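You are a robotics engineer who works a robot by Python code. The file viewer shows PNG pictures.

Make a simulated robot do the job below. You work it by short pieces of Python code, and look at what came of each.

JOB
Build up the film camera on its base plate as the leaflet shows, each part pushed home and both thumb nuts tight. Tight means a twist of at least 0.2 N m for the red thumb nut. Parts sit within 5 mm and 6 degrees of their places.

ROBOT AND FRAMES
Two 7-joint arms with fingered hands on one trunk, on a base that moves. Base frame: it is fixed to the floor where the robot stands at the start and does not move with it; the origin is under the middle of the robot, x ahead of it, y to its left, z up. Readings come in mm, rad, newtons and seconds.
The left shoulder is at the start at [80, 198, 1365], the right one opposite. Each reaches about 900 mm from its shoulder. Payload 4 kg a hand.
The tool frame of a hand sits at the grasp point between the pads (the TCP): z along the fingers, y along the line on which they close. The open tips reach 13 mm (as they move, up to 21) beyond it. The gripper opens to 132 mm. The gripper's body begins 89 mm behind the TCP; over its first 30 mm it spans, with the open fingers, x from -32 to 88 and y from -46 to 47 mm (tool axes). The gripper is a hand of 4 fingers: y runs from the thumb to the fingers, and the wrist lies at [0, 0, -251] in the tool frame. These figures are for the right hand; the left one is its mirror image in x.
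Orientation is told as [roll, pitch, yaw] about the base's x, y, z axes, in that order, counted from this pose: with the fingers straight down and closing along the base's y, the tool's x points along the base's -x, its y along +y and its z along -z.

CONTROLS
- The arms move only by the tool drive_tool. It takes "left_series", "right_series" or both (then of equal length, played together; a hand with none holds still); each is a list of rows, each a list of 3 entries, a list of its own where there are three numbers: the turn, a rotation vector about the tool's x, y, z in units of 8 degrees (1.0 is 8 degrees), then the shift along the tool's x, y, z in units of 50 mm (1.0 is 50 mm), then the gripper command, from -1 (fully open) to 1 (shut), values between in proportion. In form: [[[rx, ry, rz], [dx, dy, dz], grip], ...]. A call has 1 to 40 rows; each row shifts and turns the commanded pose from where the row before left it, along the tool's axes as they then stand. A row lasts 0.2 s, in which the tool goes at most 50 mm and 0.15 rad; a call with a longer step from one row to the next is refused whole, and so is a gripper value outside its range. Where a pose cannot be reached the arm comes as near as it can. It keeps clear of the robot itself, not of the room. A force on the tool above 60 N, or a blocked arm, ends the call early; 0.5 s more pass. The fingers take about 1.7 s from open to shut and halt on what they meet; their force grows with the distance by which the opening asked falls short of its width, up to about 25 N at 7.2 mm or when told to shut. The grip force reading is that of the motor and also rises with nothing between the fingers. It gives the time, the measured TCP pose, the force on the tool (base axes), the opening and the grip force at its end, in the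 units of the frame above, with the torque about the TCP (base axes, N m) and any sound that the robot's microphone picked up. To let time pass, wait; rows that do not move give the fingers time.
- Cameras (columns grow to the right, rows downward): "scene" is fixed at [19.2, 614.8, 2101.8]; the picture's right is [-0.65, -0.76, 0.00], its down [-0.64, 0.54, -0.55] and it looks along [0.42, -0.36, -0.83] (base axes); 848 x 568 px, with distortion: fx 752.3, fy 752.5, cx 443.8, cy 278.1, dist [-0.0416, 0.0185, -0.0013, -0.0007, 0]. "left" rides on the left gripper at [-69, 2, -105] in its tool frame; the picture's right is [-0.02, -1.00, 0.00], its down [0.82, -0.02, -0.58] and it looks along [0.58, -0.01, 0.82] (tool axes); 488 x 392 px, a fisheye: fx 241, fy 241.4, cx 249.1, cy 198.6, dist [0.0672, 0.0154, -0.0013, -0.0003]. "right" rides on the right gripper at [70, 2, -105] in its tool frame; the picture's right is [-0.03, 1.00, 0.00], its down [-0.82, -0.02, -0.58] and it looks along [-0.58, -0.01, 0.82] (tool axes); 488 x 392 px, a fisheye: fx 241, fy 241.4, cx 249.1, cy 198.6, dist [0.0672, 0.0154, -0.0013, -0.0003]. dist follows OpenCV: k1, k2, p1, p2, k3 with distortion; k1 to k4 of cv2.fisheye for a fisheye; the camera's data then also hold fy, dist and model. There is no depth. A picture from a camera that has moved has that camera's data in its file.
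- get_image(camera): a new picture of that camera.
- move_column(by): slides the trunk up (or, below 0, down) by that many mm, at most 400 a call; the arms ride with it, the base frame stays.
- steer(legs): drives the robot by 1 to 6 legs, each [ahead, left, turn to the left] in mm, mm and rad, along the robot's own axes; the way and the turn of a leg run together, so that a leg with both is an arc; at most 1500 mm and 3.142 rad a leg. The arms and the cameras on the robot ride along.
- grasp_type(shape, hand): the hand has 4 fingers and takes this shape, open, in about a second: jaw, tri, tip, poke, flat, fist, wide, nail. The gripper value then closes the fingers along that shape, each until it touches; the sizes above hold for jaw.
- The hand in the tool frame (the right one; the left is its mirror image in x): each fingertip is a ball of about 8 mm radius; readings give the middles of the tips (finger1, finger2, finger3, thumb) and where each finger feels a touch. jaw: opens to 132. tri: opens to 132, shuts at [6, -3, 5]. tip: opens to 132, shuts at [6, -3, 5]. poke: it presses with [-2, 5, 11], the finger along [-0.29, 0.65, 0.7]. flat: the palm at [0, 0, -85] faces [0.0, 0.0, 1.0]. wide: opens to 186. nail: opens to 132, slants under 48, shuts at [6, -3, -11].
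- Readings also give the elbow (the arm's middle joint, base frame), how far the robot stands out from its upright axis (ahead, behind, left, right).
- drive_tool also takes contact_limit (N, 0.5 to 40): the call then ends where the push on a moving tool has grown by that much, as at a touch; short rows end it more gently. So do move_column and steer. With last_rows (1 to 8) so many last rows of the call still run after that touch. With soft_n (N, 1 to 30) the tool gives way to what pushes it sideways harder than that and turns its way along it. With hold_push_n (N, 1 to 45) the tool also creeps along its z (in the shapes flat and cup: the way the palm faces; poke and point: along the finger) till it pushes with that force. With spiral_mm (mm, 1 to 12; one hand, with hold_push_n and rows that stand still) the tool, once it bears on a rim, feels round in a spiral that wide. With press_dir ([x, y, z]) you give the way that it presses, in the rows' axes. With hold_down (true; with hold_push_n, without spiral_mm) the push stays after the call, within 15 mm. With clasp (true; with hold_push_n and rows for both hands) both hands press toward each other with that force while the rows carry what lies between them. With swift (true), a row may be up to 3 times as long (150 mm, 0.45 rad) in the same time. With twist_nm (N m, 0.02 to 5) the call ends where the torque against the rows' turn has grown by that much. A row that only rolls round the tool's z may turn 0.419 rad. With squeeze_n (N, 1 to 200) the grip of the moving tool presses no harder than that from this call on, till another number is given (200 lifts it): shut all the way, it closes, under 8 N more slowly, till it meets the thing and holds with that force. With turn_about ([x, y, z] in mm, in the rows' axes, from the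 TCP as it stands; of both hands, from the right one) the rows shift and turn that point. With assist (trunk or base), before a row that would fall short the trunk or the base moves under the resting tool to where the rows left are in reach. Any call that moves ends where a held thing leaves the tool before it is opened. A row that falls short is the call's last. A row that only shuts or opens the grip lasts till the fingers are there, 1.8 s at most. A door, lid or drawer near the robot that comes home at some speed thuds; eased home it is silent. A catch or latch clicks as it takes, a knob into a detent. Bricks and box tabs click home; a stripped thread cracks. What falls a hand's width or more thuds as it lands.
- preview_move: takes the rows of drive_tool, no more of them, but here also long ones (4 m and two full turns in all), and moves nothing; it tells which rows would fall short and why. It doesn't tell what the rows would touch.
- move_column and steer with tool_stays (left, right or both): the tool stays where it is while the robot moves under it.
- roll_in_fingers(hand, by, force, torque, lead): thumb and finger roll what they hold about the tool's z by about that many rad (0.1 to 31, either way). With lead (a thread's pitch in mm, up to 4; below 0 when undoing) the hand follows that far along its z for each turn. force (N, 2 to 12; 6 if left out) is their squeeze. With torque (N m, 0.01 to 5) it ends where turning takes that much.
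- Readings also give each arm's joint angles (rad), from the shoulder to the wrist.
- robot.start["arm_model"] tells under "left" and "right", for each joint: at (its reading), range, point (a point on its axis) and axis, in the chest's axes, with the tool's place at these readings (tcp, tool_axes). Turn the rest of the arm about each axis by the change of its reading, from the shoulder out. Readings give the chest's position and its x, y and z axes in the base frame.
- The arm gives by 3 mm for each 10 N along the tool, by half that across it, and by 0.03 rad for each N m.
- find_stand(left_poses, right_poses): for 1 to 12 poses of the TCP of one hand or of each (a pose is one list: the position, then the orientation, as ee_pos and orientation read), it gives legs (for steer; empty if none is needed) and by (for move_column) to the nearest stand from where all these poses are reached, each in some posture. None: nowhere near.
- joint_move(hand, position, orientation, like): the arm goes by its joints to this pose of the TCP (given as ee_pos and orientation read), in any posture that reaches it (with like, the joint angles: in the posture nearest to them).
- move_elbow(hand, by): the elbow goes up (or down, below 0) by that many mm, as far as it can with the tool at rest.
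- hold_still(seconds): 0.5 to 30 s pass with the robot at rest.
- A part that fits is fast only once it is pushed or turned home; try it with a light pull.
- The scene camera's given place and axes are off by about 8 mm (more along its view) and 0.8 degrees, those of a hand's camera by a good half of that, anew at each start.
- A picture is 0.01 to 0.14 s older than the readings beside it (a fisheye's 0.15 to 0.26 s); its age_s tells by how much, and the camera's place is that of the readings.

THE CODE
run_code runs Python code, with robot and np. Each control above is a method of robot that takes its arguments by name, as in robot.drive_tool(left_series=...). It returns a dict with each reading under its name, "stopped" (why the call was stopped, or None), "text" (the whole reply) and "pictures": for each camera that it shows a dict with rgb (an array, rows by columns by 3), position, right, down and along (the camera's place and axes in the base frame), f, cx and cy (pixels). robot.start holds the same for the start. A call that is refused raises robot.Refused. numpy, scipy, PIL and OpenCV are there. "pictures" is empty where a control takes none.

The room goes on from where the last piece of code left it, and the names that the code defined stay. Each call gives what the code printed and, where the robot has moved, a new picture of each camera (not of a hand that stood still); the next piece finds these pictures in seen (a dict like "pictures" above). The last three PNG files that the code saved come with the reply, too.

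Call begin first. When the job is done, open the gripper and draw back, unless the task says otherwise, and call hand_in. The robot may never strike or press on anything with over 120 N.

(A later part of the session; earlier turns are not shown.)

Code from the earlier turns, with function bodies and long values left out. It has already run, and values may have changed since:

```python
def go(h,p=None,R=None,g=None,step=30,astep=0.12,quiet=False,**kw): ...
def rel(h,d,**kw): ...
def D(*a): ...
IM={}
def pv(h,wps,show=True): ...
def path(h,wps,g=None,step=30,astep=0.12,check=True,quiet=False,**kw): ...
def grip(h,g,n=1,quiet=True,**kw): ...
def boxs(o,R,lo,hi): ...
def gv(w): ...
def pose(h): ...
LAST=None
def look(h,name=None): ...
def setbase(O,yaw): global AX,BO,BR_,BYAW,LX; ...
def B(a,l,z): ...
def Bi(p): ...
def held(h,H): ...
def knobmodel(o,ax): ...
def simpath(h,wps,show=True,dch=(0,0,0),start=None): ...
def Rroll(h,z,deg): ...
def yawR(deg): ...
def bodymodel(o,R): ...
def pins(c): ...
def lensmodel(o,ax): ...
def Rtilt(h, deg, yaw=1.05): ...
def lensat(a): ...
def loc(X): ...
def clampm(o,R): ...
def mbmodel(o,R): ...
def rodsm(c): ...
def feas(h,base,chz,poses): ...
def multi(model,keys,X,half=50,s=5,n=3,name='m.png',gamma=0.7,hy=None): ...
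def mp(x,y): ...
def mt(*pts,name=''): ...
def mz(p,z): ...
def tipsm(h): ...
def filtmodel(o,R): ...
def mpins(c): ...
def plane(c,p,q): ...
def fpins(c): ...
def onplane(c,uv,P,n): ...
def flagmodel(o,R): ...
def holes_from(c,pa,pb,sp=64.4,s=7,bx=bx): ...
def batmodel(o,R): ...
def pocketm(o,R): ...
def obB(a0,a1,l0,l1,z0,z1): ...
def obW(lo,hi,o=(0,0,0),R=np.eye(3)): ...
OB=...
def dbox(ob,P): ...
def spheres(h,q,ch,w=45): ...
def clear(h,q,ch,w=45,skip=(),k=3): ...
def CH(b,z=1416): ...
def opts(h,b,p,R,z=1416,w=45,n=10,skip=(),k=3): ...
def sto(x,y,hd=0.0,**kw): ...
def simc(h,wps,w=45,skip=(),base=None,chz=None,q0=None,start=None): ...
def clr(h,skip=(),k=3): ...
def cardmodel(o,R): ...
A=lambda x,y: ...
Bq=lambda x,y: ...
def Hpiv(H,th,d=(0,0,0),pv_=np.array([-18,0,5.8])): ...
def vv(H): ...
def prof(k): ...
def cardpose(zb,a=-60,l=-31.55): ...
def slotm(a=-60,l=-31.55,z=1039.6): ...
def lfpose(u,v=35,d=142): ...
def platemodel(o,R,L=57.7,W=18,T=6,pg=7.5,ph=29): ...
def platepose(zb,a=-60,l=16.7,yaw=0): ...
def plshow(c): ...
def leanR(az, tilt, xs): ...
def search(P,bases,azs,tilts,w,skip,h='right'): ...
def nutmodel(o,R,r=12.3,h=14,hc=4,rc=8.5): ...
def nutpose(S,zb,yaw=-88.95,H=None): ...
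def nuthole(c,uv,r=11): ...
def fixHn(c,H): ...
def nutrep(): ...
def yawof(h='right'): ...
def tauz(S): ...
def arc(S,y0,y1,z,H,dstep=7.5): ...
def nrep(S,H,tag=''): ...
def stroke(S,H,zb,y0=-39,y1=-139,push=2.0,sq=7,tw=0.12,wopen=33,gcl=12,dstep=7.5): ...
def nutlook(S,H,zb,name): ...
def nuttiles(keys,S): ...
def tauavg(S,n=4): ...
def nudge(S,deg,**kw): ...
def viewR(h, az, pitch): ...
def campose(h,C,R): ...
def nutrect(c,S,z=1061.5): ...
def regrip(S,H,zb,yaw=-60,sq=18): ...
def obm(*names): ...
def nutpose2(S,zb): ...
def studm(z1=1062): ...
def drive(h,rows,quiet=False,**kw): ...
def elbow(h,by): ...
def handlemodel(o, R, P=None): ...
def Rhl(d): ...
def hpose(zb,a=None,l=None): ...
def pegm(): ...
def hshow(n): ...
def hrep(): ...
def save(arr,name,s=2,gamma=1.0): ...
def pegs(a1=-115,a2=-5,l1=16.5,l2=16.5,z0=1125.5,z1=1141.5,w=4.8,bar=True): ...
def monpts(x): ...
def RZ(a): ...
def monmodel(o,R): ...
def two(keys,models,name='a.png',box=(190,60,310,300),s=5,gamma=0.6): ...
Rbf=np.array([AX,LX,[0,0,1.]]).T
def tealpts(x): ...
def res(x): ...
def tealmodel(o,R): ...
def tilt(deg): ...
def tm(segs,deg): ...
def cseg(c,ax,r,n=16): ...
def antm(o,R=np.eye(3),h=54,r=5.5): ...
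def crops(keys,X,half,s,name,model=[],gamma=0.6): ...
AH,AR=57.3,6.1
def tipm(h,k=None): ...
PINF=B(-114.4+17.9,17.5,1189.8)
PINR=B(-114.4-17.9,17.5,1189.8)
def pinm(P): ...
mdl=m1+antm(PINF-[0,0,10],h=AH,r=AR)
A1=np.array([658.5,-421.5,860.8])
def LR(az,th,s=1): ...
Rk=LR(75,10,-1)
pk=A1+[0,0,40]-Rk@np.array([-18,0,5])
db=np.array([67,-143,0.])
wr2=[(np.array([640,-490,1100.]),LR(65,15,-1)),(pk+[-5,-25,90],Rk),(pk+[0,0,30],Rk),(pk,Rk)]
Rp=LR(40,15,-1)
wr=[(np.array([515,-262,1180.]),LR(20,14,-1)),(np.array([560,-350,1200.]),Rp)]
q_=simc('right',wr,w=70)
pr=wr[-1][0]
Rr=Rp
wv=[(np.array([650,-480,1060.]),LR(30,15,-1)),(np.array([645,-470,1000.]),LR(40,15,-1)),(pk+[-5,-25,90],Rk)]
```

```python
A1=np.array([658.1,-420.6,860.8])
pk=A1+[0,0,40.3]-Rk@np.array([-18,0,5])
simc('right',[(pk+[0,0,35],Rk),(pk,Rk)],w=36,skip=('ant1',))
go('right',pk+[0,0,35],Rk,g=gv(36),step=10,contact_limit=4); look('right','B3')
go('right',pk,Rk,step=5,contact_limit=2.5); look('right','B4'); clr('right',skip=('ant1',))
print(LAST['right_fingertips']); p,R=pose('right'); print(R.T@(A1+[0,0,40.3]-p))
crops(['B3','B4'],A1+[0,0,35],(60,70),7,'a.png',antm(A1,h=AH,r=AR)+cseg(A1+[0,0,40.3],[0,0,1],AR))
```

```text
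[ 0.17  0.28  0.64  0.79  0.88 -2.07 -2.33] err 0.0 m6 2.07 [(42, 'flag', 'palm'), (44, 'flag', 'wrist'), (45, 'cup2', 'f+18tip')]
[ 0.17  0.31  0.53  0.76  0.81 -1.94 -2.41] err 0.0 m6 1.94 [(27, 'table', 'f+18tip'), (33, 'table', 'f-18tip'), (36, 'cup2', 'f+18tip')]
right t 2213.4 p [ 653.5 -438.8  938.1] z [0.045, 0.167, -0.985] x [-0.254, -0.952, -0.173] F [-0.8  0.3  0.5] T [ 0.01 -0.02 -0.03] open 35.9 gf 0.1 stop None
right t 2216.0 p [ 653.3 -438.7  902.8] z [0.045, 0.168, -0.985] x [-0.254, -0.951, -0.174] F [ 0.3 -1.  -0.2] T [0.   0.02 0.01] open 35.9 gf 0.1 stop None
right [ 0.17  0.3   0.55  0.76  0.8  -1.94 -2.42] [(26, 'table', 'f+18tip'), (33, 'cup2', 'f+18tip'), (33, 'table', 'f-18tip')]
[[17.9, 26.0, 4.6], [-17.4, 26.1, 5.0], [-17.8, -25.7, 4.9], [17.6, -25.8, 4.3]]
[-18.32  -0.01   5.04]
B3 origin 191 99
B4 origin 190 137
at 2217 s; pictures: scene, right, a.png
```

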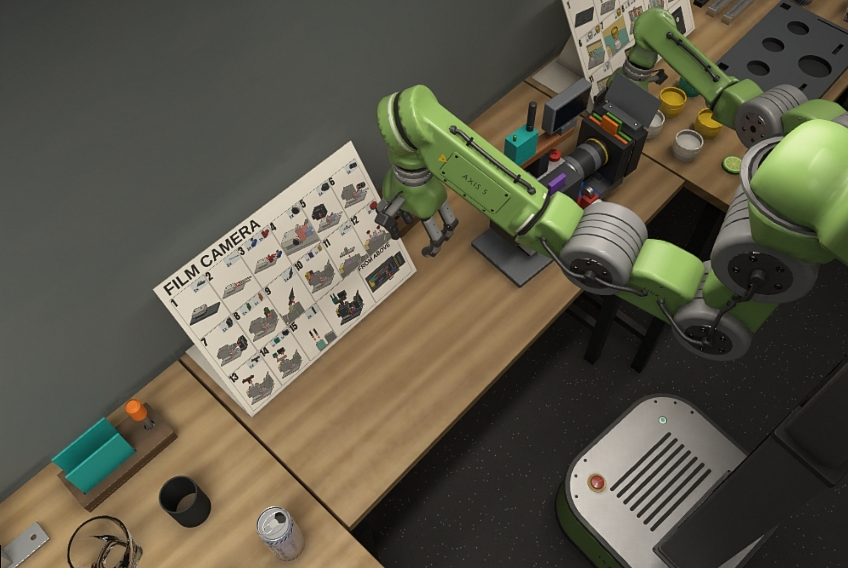

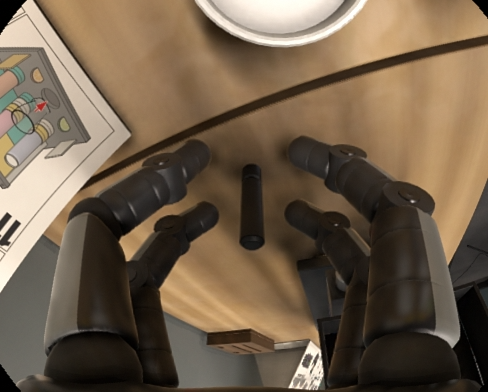

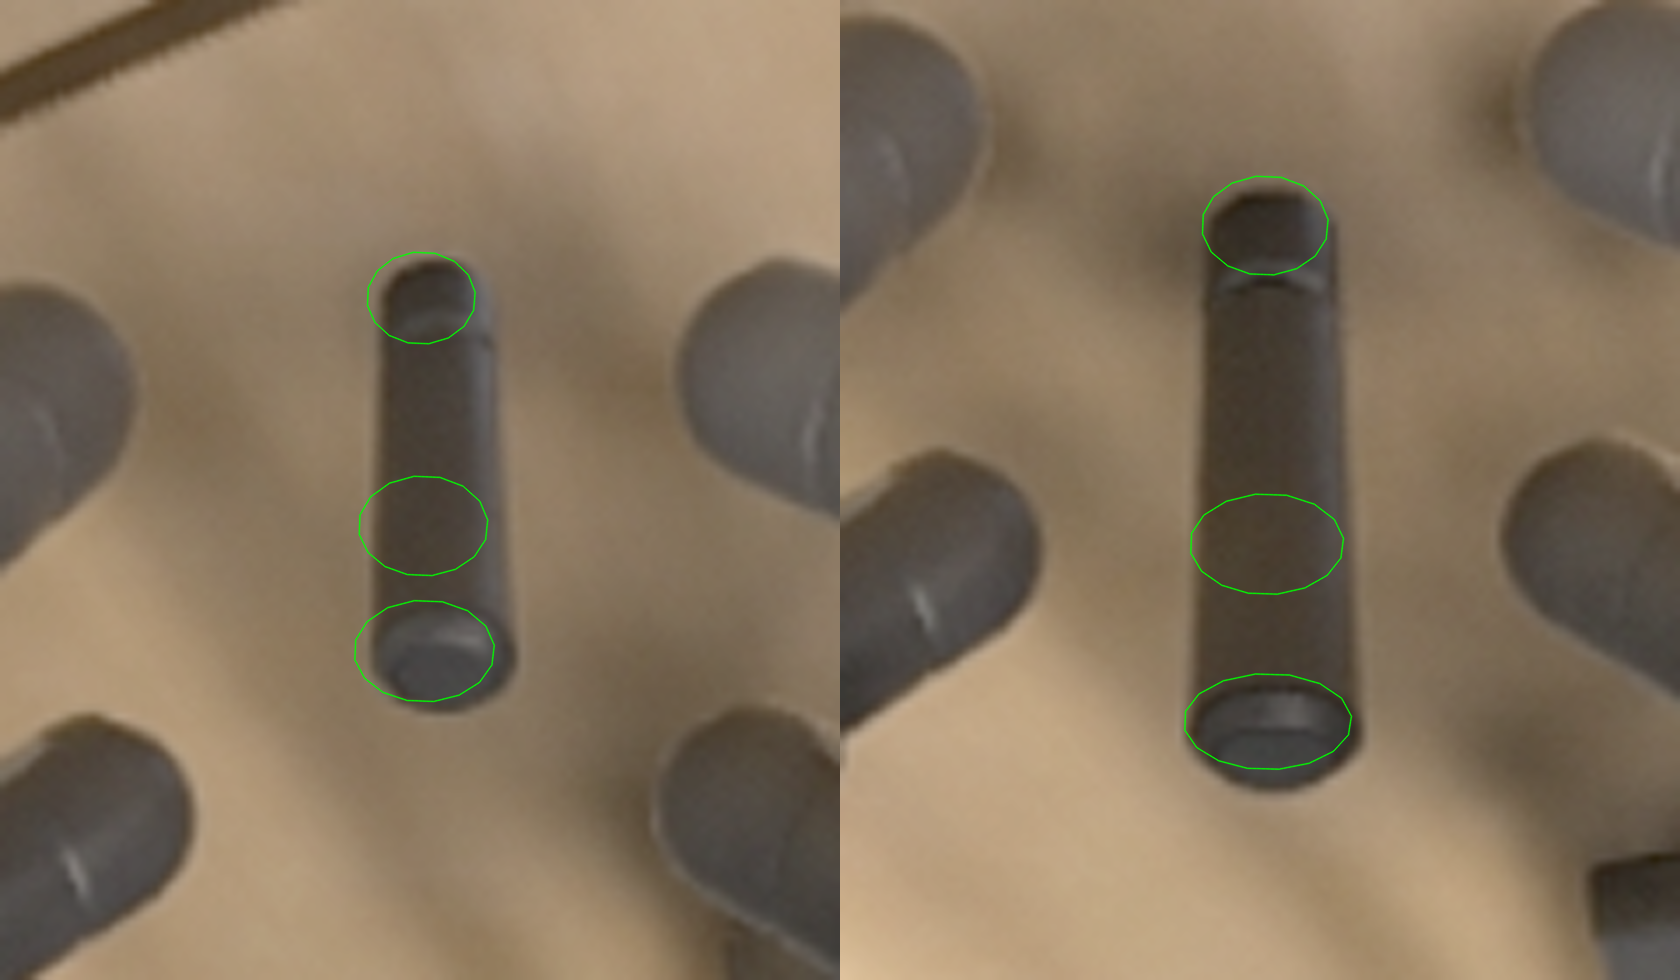

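```python
dh=np.array([np.cos(np.radians(75)),np.sin(np.radians(75)),0])
A1=A1+1.3*dh+0.4*Rk[:,1]; pk2=pk+1.5*dh+0.1*Rk[:,1]
go('right',pk2,Rk,step=2,quiet=True)
grip('right',gv(20),1); look('right','B5')
grip('right',gv(4.4),3,squeeze_n=7); print(LAST['right_opening'],LAST['right_grasp_force'],LAST['right_fingertips'],LAST.get('right_touch'))
look('right','B6')
p,R=pose('right'); Hb=(R.T@(A1-p),R.T@np.eye(3)); print(Hb[0])
rel('right',[0,0,15],step=5); look('right','B7')
o,Ro=held('right',Hb)
crops(['B5','B6','B7'],A1+[0,0,40],(42,70),7,'a.png',lambda k: antm(A1,h=AH,r=AR) if k!='B7' else antm(o,Ro,h=AH,r=AR))
```

```text
8.6 7.2 [[18.7, 5.0, 1.6], [-17.4, 12.1, 5.4], [-17.6, -12.7, 5.1], [17.7, -7.3, 4.0]] [None, [-18.4, 7.2, 5.1], [-17.5, -6.4, 4.5], None]
[-11.     0.27  44.59]
right t 2221.4 p [ 651.9 -436.1  919.9] z [0.046, 0.167, -0.985] x [-0.253, -0.952, -0.173] F [0.6 0.1 0.6] T [-0.02  0.    0.02] open 8.6 gf 6.9 stop None
B5 origin 209 144
B6 origin 209 144
B7 origin 207 123
at 2222 s; pictures: scene, right, a.png
```

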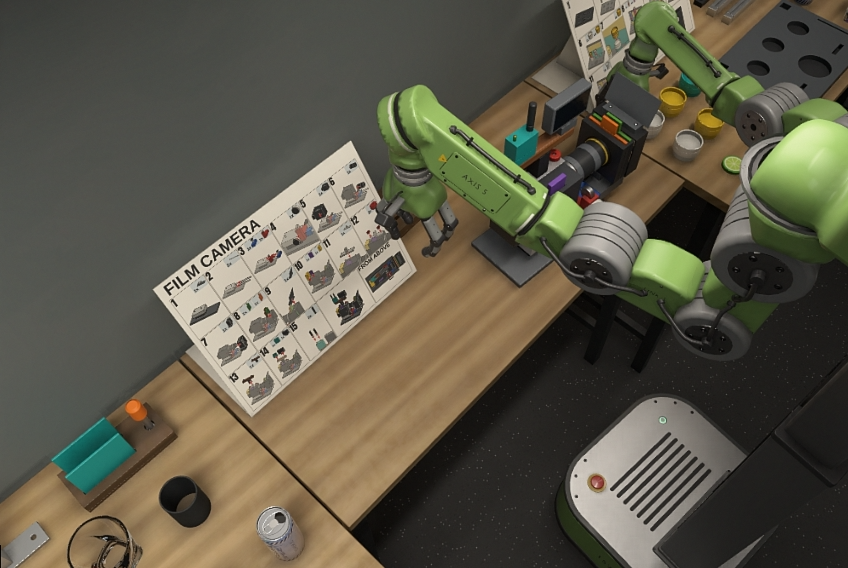

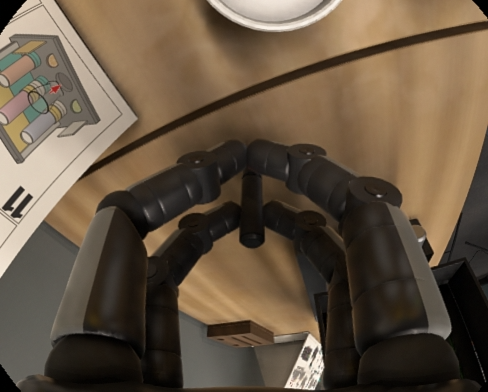

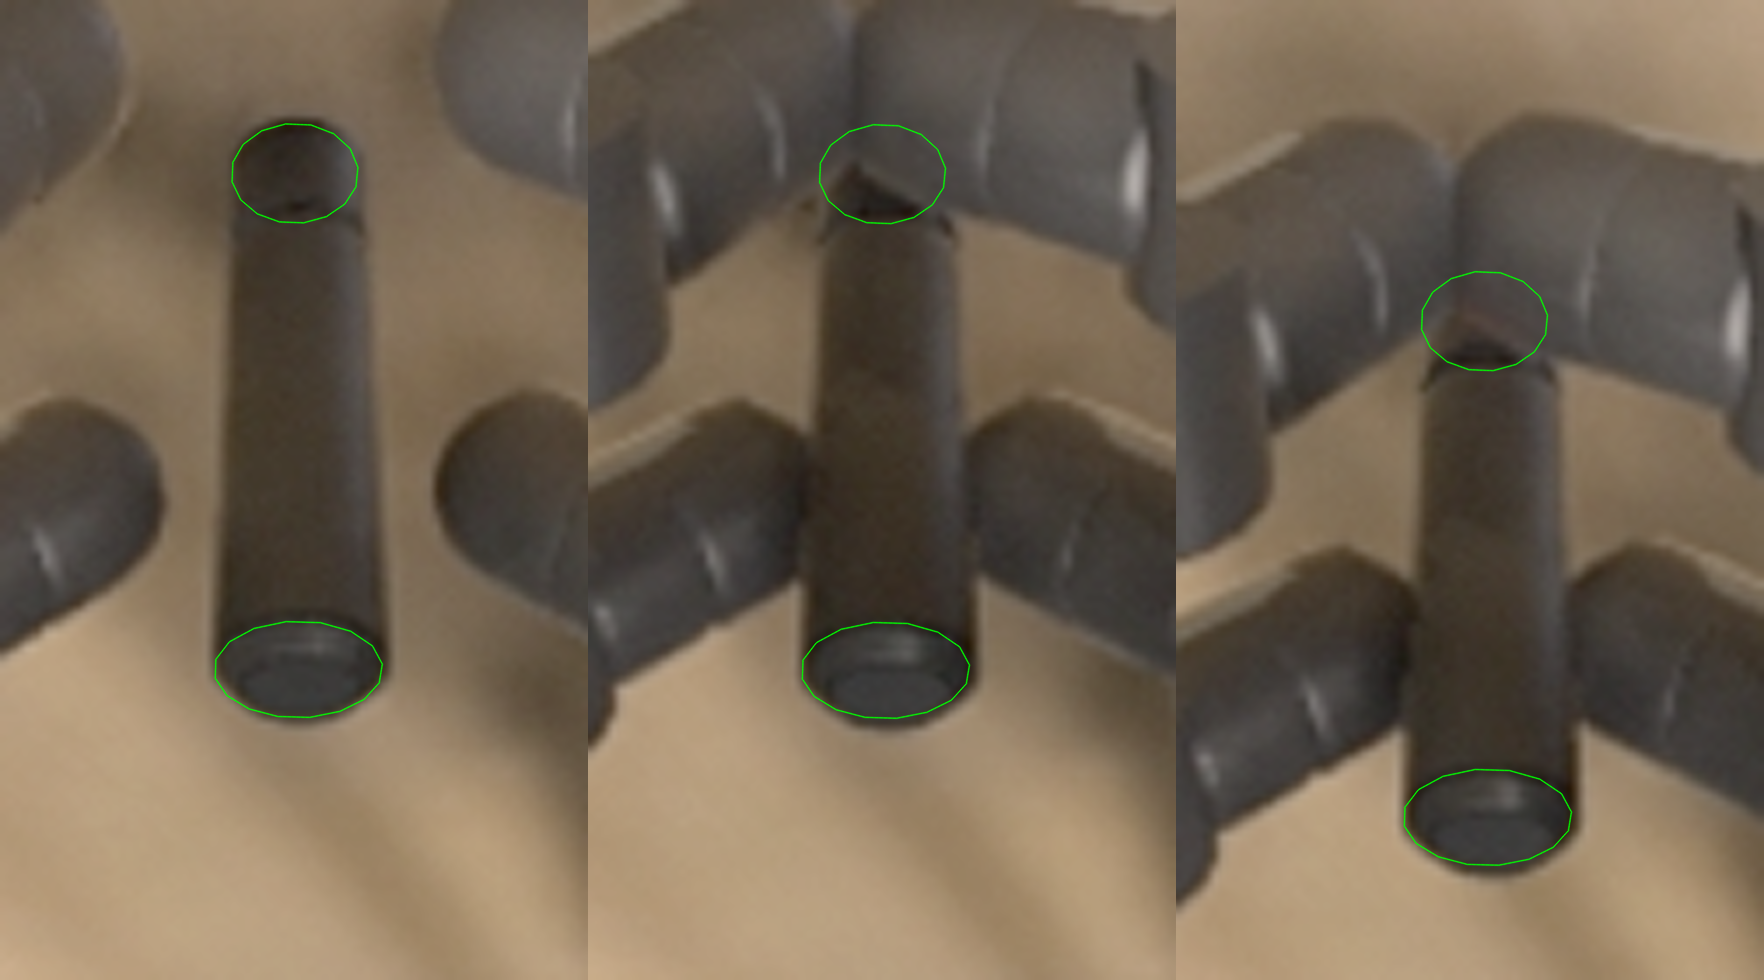

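```python
Hb=(Hb[0]+np.array([0,0.4,0]),Hb[1])
p,R=pose('right')
RzW=lambda d: RZ(np.radians(d))
Rt=RzW(-88.95-75)@R
wr=[(np.array([652,-455,1000.]),R),(np.array([665,-470,1120.]),R),(np.array([675,-460,1200.]),RzW(-40)@R),(np.array([680,-400,1225.]),RzW(-110)@R),(np.array([665,-280,1245.]),Rt),(np.array([650,-140,1248.]),Rt)]
OB.pop('ant1')
q_=simc('right',wr,w=10); pv('right',wr)
pt=PINR+[0,0,12]-Rt@Hb[0]; print(pt)
simc('right',[(pt+[0,20,3],Rt),(pt,Rt),(pt-[0,0,22],Rt)],w=10,base=(-15,-70),chz=1420,q0=q_,start=(wr[-1][0]+[-73,130,0],Rt))
```

```text
[ 0.2   0.25  0.81  0.77  1.01 -2.28 -2.21] err 0.0 m6 2.14 [(49, 'flag', 'f-18'), (49, 'flag', 'palm'), (54, 'cup2', 'f+18tip')]
[ 0.22  0.37  1.08  0.54  1.25 -2.6  -1.96] err 0.0 m6 2.37 [(55, 'flag', 'f-18'), (63, 'flag', 'f-18tip'), (69, 'flag', 'palm')]
[ 0.18  0.39  1.36  0.33  1.17 -2.56 -1.27] err 0.0 m6 2.56 [(75, 'flag', 'f-18tip'), (76, 'flag', 'f-18'), (101, 'flag', 'f+18tip')]
[-0.04  0.46  1.52  0.06  0.83 -2.44 -0.03] err 0.0 m6 2.43 [(97, 'flag', 'f+18tip'), (108, 'flag', 'f+18'), (111, 'flag', 'f-18tip')]
[-0.3   0.74  1.22  0.06  1.08 -2.83  1.46] err 4.5 m6 2.48 [(59, 'mon', 'f+18tip'), (60, 'mon', 'f+18'), (86, 'mon', 'f-18')]
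[-0.53  1.02  0.85  0.09  1.05 -2.78  1.66] err 4.5 m6 2.78 [(33, 'antF', 'f+18'), (40, 'antF', 'f+18tip'), (41, 'mon', 'f+18tip')]
preview 30 ['every row is in reach']
[ 589.36  -34.15 1243.81]
[-0.52  1.1   0.68  0.17  1.02 -2.74  1.61] err 0.0 m6 2.74 [(42, 'antF', 'f-18tip'), (47, 'teal', 'f-18tip'), (50, 'antF', 'f-18')]
[-0.49  1.02  0.79  0.15  1.04 -2.77  1.61] err 0.0 m6 2.76 [(22, 'antF', 'f-18tip'), (32, 'antF', 'f-18'), (43, 'teal', 'f-18tip')]
[-0.49  0.96  0.78  0.22  1.02 -2.75  1.59] err 0.0 m6 2.75 [(21, 'antF', 'f-18tip'), (21, 'teal', 'f-18tip'), (26, 'antF', 'f-18')]
at 2222 s; pictures: scene
```

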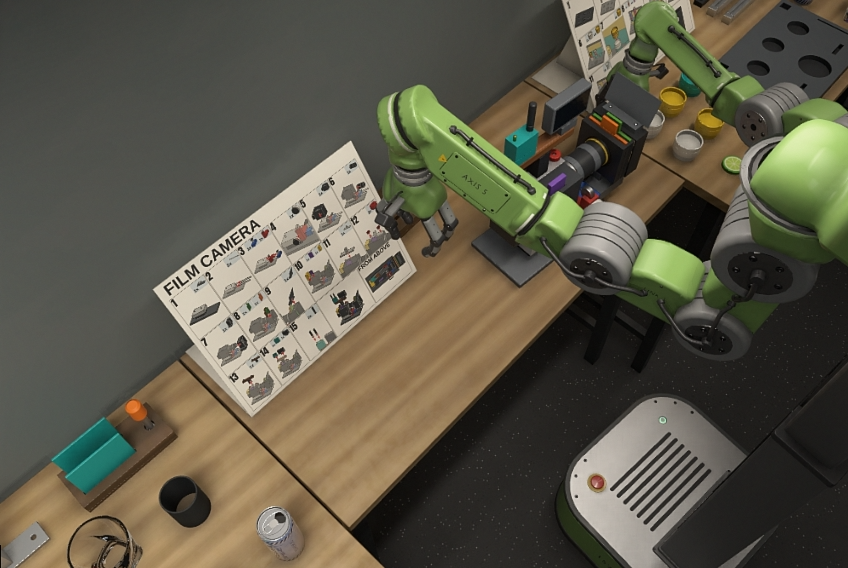

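```python
wr[-1]=(np.array([662,-145,1246.]),Rt); wr[-2]=(np.array([670,-280,1238.]),Rt)
path('right',wr[:2],step=20)
path('right',wr[2:4],step=20,astep=0.1)
path('right',wr[4:],step=20,astep=0.1); clr('right'); look('right','B8')
o,Ro=held('right',Hb); print(Bi(o))
crops(['B8'],o+[0,0,30],(42,70),7,'a.png',antm(o,Ro,h=AH,r=AR))
```

```text
right t 2224.6 p [ 664.8 -470.6 1119.7] z [0.045, 0.168, -0.985] x [-0.253, -0.952, -0.174] F [-0.2 -0.9 -0.7] T [ 0.04 -0.02  0.  ] open 8.6 gf 6.9 stop None
right t 2229.5 p [ 680.5 -400.  1224.5] z [0.14, -0.098, -0.985] x [-0.807, 0.565, -0.171] F [-0.1  0.  -0.5] T [ 0.01 -0.02 -0.02] open 8.5 gf 6.9 stop None
right t 2233.5 p [ 662.1 -144.9 1245.6] z [0.004, -0.175, -0.985] x [-0.017, 0.984, -0.175] F [ 0.  -0.3 -0.4] T [ 0.   -0.02  0.05] open 8.5 gf 7.0 stop None
right [-0.52  1.1   0.81  0.02  0.95 -2.68  1.56] [(42, 'antF', 'f+18'), (48, 'mon', 'f+18tip'), (52, 'antF', 'f+18tip')]
[ -20.18   87.97 1204.31]
B8 origin 210 131
at 2234 s; pictures: scene, right, a.png
```

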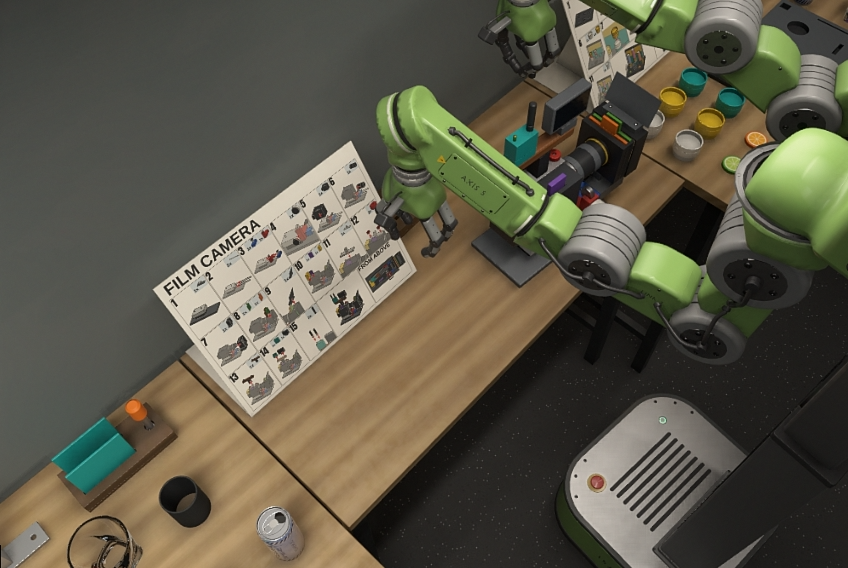

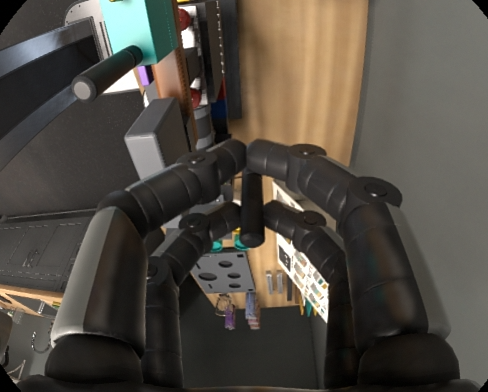

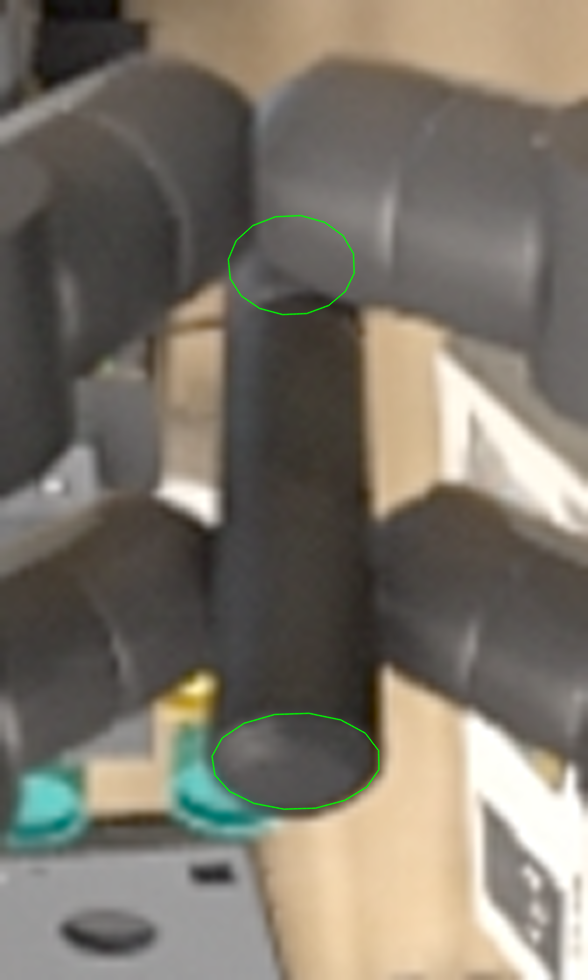

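```python
sto(58,-55); clr('right')
p,R=pose('right'); assert p[1]>-15
sto(-12,-55); clr('right'); clr('left')
o,Ro=held('right',Hb); print(Bi(o))
RsL=viewR('left',-15,15); print(RsL.round(2))
print(LAST['left_joint angles'],LAST['chest position'])
wl=[(np.array([500,200,1140.]),D(0,0,150)),(np.array([490,90,1150.]),LR(-15,35,1)*np.array([1,1,1])),(np.array([488,25,1205.]),RsL)]
print(wl[1][1].round(2))
simc('left',wl,w=100)
```

```text
base [58.5, -48.0, 0.002] chest [61.9, -51.8, 1409.0] stop None
left t 2235.8 p [ 576.8  315.3 1133.2] z [-0.005, 0.002, -1.0] x [0.263, -0.965, -0.003] F [ 0.5 -0.3  0.1] T [ 0.02  0.   -0.01] open 43.7 gf 0.1 stop None
right t 2235.8 p [ 662.7   -1.4 1246.9] z [0.007, -0.171, -0.985] x [-0.018, 0.985, -0.171] F [ 0.9  0.2 -0.3] T [ 0.03  0.02 -0.01] open 8.5 gf 7.2 stop None
right [-0.51  1.1   0.81  0.02  0.95 -2.68  1.55] [(67, 'teal', 'f-18tip'), (70, 'antF', 'f-18'), (71, 'antF', 'f-18tip')]
base [-11.3, -56.3, -0.001] chest [-9.2, -54.3, 1407.9] stop None
left t 2239.5 p [ 505.8  312.  1132.1] z [-0.001, -0.004, -1.0] x [0.26, -0.966, 0.004] F [ 0.9 -0.1 -0.9] T [-0.01  0.    0.  ] open 43.7 gf 0.0 stop None
right t 2239.5 p [ 590.9   -5.1 1246.7] z [0.006, -0.175, -0.985] x [-0.017, 0.984, -0.175] F [-0.5  0.7 -0.3] T [0.01 0.03 0.  ] open 8.5 gf 7.3 stop None
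right [-0.51  1.1   0.81  0.02  0.95 -2.68  1.55] [(50, 'antF', 'f-18tip'), (51, 'teal', 'f-18tip'), (58, 'antF', 'f-18')]
left [ 0.37  0.07  1.52  0.45  1.23 -2.79 -2.02] [(226, 'leaf', 'f+18'), (226, 'leaf', 'f+18tip'), (230, 'leaf', 'f-18')]
[-161.24   19.68 1204.72]
[[ 0.25 -0.26  0.93]
 [-0.07 -0.97 -0.25]
 [ 0.97 -0.   -0.26]]
[0.372, 0.066, 1.52, 0.452, 1.227, -2.786, -2.023] [62.6, -194.2, 1407.7]
[[ 0.79 -0.26  0.55]
 [-0.21 -0.97 -0.15]
 [ 0.57 -0.   -0.82]]
[ 0.13 -0.09  1.63  0.53  1.27 -2.83 -0.96] err 14.6 m6 2.75 [(186, 'bat', 'f+18tip'), (189, 'teal', 'f+18'), (192, 'bat', 'f+18')]
[-0.05 -0.54  1.23  1.71  0.93 -2.24 -0.91] err 3.5 m6 2.24 [(104, 'teal', 'f+18tip'), (111, 'teal', 'f+18'), (112, 'bar', 'f+18tip')]
[-0.29 -0.63  0.6   2.28  0.27 -1.12 -1.24] err 0.0 m6 1.12 [(88, 'teal', 'f+18tip'), (96, 'teal', 'f-18tip'), (103, 'teal', 'f+18')]
at 2240 s; pictures: scene, right, left
```

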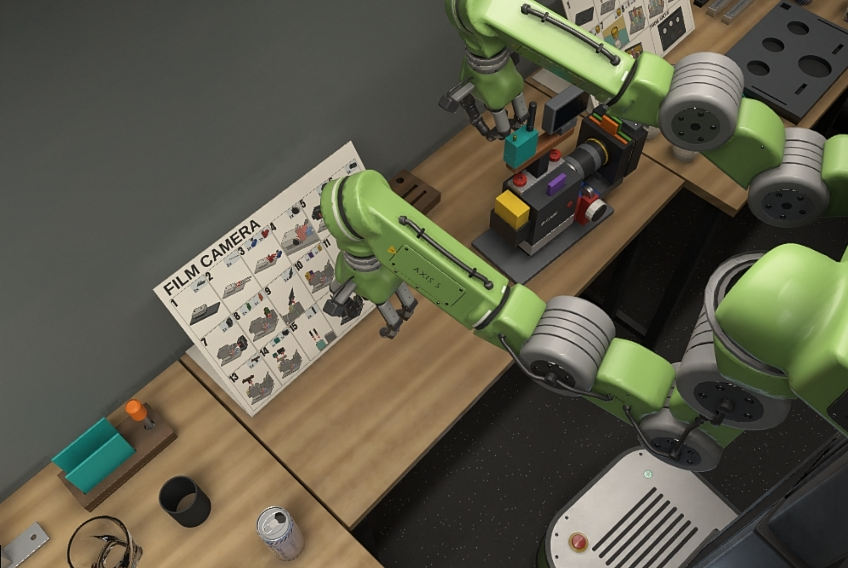

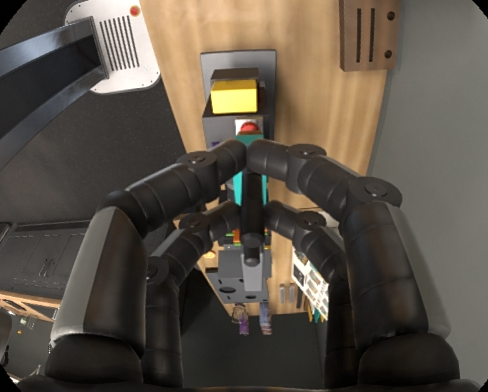

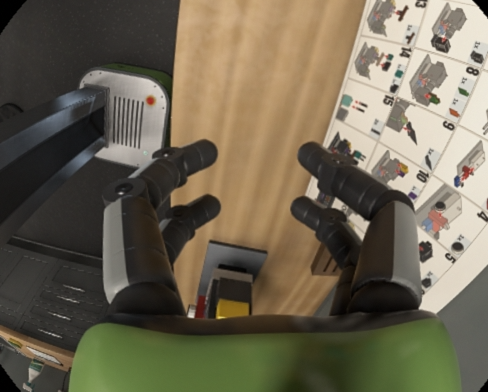

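```python
wl=[(np.array([520,230,1120.]),LR(-55,20,1)),(np.array([500,100,1150.]),LR(-22,45,1)),(np.array([490,20,1208.]),RsL)]
simc('left',wl,w=100); ok=pv('left',wl)
if ok:
    path('left',wl,g=gv(100),step=20,astep=0.1); print(LAST['left_joint angles'])
look('left','BL0'); look('right','B9')
o,Ro=held('right',Hb); print(Bi(o))
mdl=antm(o,Ro,h=AH,r=AR)+pinm(PINR)+antm(PINF-[0,0,10],h=AH,r=AR)+tealmodel(B(-114.4,17.5,1124.8),Rbf)
crops(['B9','BL0'],PINR+[0,10,10],(55,65),8,'a.png',mdl)
```

```text
[ 0.38 -0.18  1.63  0.58  1.32 -2.46 -1.81] err 0.0 m6 2.46 [(194, 'leaf', 'f+18tip'), (202, 'leaf', 'f+18'), (202, 'leaf', 'f-18tip')]
[ 0.09 -0.89  1.5   1.56  0.87 -1.75 -1.42] err 0.0 m6 1.75 [(110, 'teal', 'f+18tip'), (120, 'bar', 'f+18tip'), (120, 'teal', 'f+18')]
[-0.31 -0.99  1.1   1.99  0.17 -0.91 -1.27] err 0.0 m6 0.91 [(86, 'teal', 'f+18tip'), (93, 'teal', 'f-18tip'), (101, 'antF', 'f+18tip')]
preview 13 ['every row is in reach']
left t 2242.4 p [ 512.1  159.8 1137.1] z [0.458, -0.307, -0.834] x [0.659, -0.513, 0.551] F [0.2 0.  0.1] T [ 0.01  0.01 -0.01] open 99.7 gf 0.0 stop stopped in row 11 (left hand): the arm was blocked (arm near the robot's body); the commanded pose is now the measured one
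Traceback (most recent call last):
  File "code361", line 4, in <module>
    path('left',wl,g=gv(100),step=20,astep=0.1); print(LAST['left_joint angles'])
    ~~~~^^^^^^^^^^^^^^^^^^^^^^^^^^^^^^^^^^^^^^^
  File "code7", line 19, in path
    return drive(h,wprows(h,wps,g,step,astep),quiet=quiet,**kw)
  File "code280", line 4, in drive
    if r['stopped'] and 'as much as was asked' not in r['stopped'] and 'amount asked' not in r['stopped']: raise RuntimeError(r['stopped'])
                                                                                                           ^^^^^^^^^^^^^^^^^^^^^^^^^^^^^^^^
RuntimeError: stopped in row 11 (left hand): the arm was blocked (arm near the robot's body); the commanded pose is now the measured one
at 2243 s; pictures: scene, left
```

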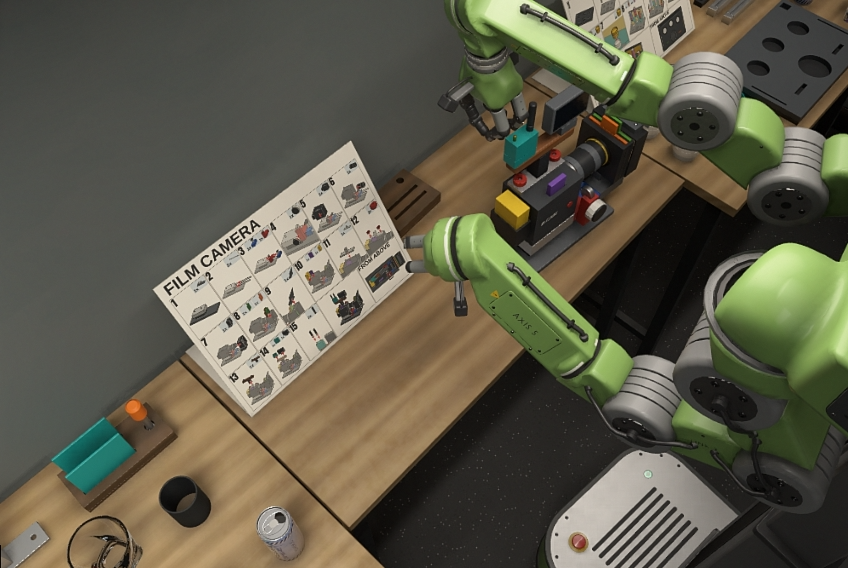

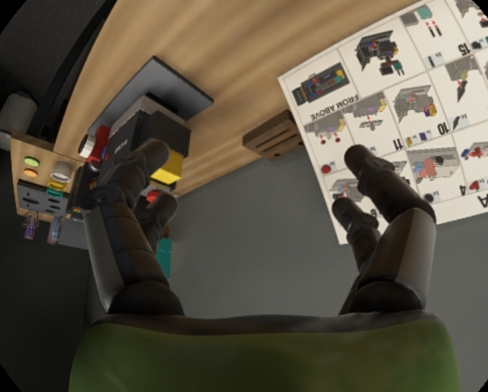

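```python
print(LAST['left_joint angles'],LAST['left_elbow'])
w1=[(np.array([520,60,1110.]),LR(-25,30,1))]
simc('left',w1,w=100)
w2=[(np.array([495,10,1150.]),LR(-15,45,1)),(np.array([490,10,1208.]),RsL)]
simc('left',w1+w2,w=100)
```

```text
[0.283, -0.66, 1.676, 1.108, 1.161, -2.108, -1.627] [124.3, 160.0, 1218.3]
[-0.09 -0.66  1.6   1.15  0.8  -1.94 -1.24] err 0.0 m6 1.94 [(70, 'teal', 'f+18tip'), (74, 'bar', 'f+18tip'), (75, 'bat', 'f+18tip')]
[-0.09 -0.66  1.6   1.15  0.8  -1.94 -1.24] err 0.0 m6 1.94 [(70, 'teal', 'f+18tip'), (74, 'bar', 'f+18tip'), (75, 'bat', 'f+18tip')]
[-0.33 -0.92  1.52  1.55  0.44 -1.64 -1.02] err 0.0 m6 1.64 [(66, 'teal', 'f+18tip'), (69, 'bar', 'f+18tip'), (76, 'teal', 'f+18')]
[-0.36 -1.01  1.13  1.96  0.09 -0.89 -1.21] err 0.0 m6 0.89 [(75, 'teal', 'f+18tip'), (88, 'antF', 'f+18tip'), (88, 'teal', 'f+18')]
at 2243 s; pictures: none, as the robot has not moved
```

```python
w1=[(np.array([530,150,1110.]),LR(-33,25,1)),(np.array([522,55,1100.]),LR(-22,26,1))]
simc('left',w1,w=100)
path('left',w1,step=15,astep=0.08); print(LAST['left_joint angles'],LAST['left_elbow'])
elbow('left',-60); clr('left'); clr('right')
```

```text
[ 0.17 -0.47  1.61  0.94  1.05 -2.16 -1.47] err 0.0 m6 2.14 [(132, 'bat', 'f+18tip'), (142, 'teal', 'f+18tip'), (143, 'bat', 'f+18')]
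[-0.13 -0.6   1.6   1.06  0.76 -1.99 -1.13] err 0.0 m6 1.99 [(62, 'bat', 'f+18tip'), (65, 'teal', 'f+18tip'), (66, 'bar', 'f+18tip')]
left t 2245.2 p [ 521.7   54.4 1099.5] z [0.404, -0.164, -0.9] x [0.834, -0.339, 0.436] F [-0.6  0.   0.6] T [ 0.04  0.02 -0.01] open 99.7 gf 0.0 stop None
[-0.133, -0.623, 1.644, 1.04, 0.759, -1.981, -1.145] [130.8, 131.0, 1214.4]
left [-0.134, -0.623, 1.642, 1.042, 0.752, -1.977, -1.141] [130.8, 131.0, 1214.4] None
left [-0.13 -0.62  1.64  1.04  0.75 -1.98 -1.14] [(63, 'bat', 'f+18tip'), (66, 'teal', 'f+18tip'), (67, 'bar', 'f+18tip')]
right [-0.51  1.1   0.81  0.02  0.95 -2.67  1.55] [(49, 'antF', 'f-18tip'), (51, 'teal', 'f-18tip'), (57, 'antF', 'f-18')]
at 2247 s; pictures: scene, left
```

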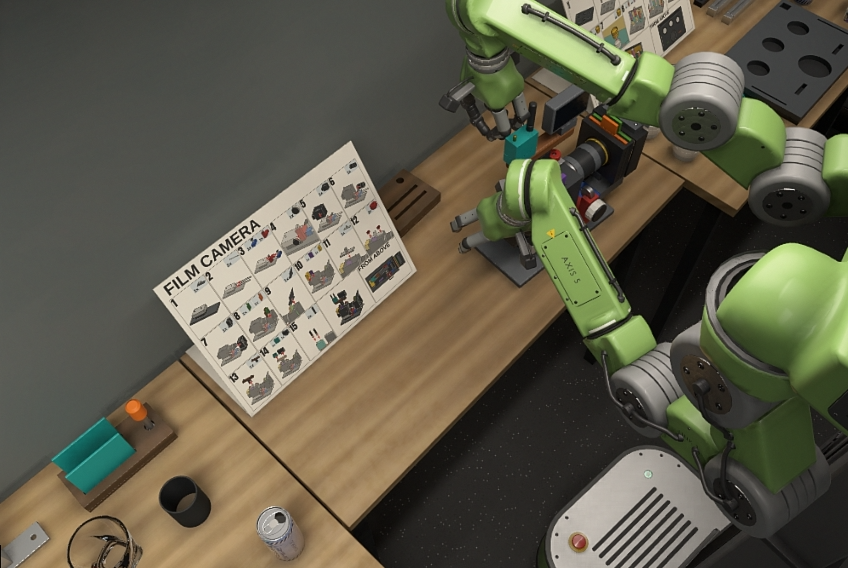

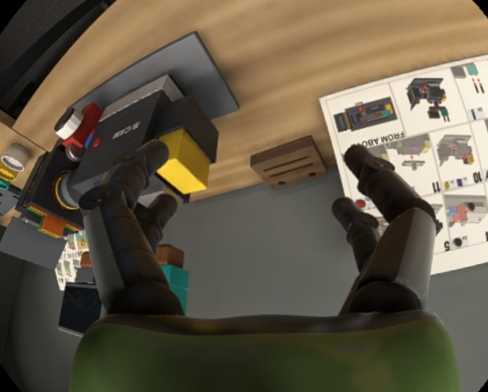

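```python
RsL2=LR(-14,42,1)
w2=[(np.array([515,5,1130.]),LR(-16,34,1)),(np.array([510,-5,1160.]),RsL2)]
simc('left',w2,w=100)
path('left',w2,step=12,astep=0.06); print(LAST['left_joint angles']); clr('left')
look('left','BL0'); look('right','B9'); print(IM['BL0']['position'])
o,Ro=held('right',Hb); print(Bi(o))
mdl=antm(o,Ro,h=AH,r=AR)+pinm(PINR)+antm(PINF-[0,0,10],h=AH,r=AR)+tealmodel(B(-114.4,17.5,1124.8),Rbf)
crops(['B9','BL0'],PINR+[0,10,10],(55,65),8,'a.png',mdl)
```

```text
[-0.3  -0.71  1.62  1.21  0.57 -1.86 -0.96] err 0.0 m6 1.86 [(52, 'teal', 'f+18tip'), (53, 'bar', 'f+18tip'), (60, 'teal', 'f+18')]
[-0.36 -0.8   1.6   1.38  0.46 -1.75 -0.93] err 0.0 m6 1.75 [(54, 'teal', 'f+18tip'), (60, 'bar', 'f+18tip'), (64, 'pegR', 'f+18tip')]
left t 2249.1 p [ 509.5   -5.2 1159.8] z [0.648, -0.165, -0.743] x [0.721, -0.18, 0.669] F [ 0.  -0.1  0.7] T [-0.02 -0.02 -0.02] open 99.7 gf 0.1 stop None
[-0.361, -0.819, 1.618, 1.381, 0.463, -1.744, -0.935]
left [-0.36 -0.82  1.62  1.38  0.46 -1.74 -0.94] [(58, 'teal', 'f+18tip'), (69, 'antF', 'f+18tip'), (69, 'teal', 'f+18')]
[ 380.03   22.58 1196.83]
[-160.66   20.1  1204.57]
B9 origin 194 119
BL0 origin 178 191
at 2250 s; pictures: scene, left, a.png
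```

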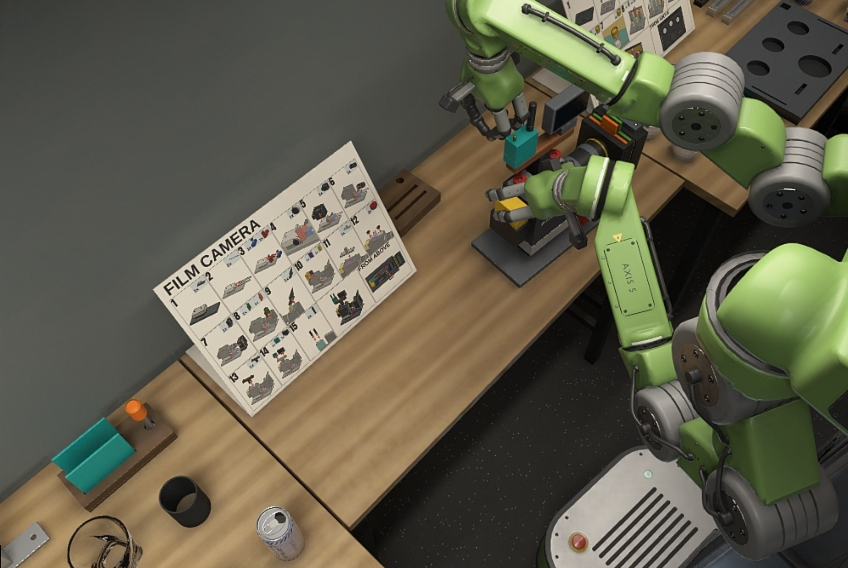

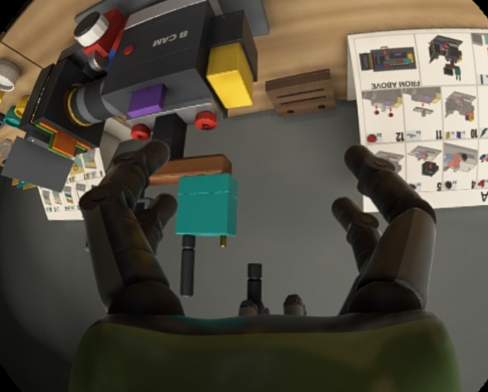

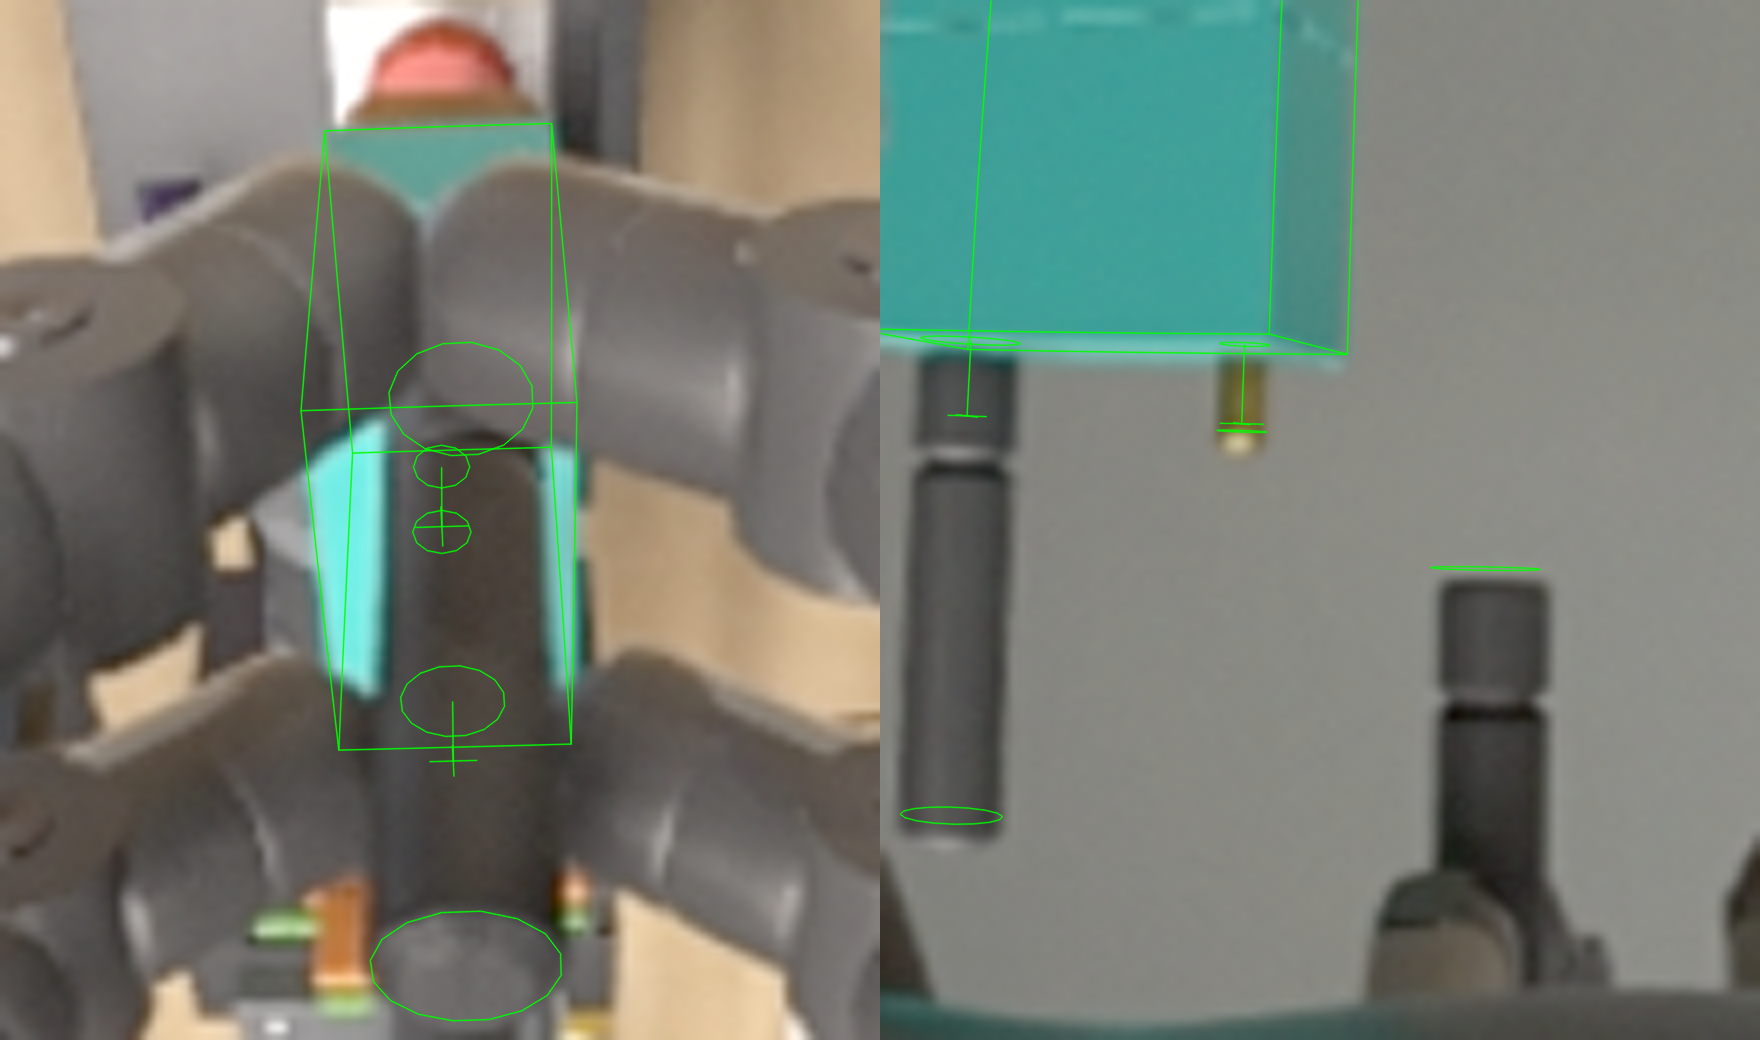

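```python
pc=PINR+[0,0,12]-Rt@Hb[0]+1.0*AX
go('right',pc,Rt,step=6,quiet=True)
pc=pc-[0,0,7]
go('right',pc,Rt,step=3); look('left','BL1'); look('right','B10')
def chk(kr,kl,s=11,half=(36,56)):
    o,Ro=held('right',Hb); print('bottom',Bi(o))
    mdl=antm(o,Ro,h=AH,r=AR)+pinm(PINR)+antm(PINF-[0,0,10],h=AH,r=AR)+boxs(B(-114.4,17.5,1124.8),Rbf,[-25.9,-13.9,0],[25.9,13.9,55])
    crops([kr,kl],PINR+[0,0,3],half,s,'a.png',mdl)
    crops([kr,kl],PINR+[0,0,3],half,s,'b.png',[])
chk('B10','BL1')
```

```text
right t 2253.4 p [ 589.5  -34.9 1237.1] z [0.004, -0.174, -0.985] x [-0.019, 0.985, -0.174] F [ 1.1 -0.2 -0.4] T [-0.02  0.02 -0.02] open 8.5 gf 7.3 stop None
bottom [-131.28   17.66 1195.32]
B10 origin 215 109
BL1 origin 187 192
B10 origin 215 109
BL1 origin 187 192
at 2254 s; pictures: scene, right, a.png, b.png
```

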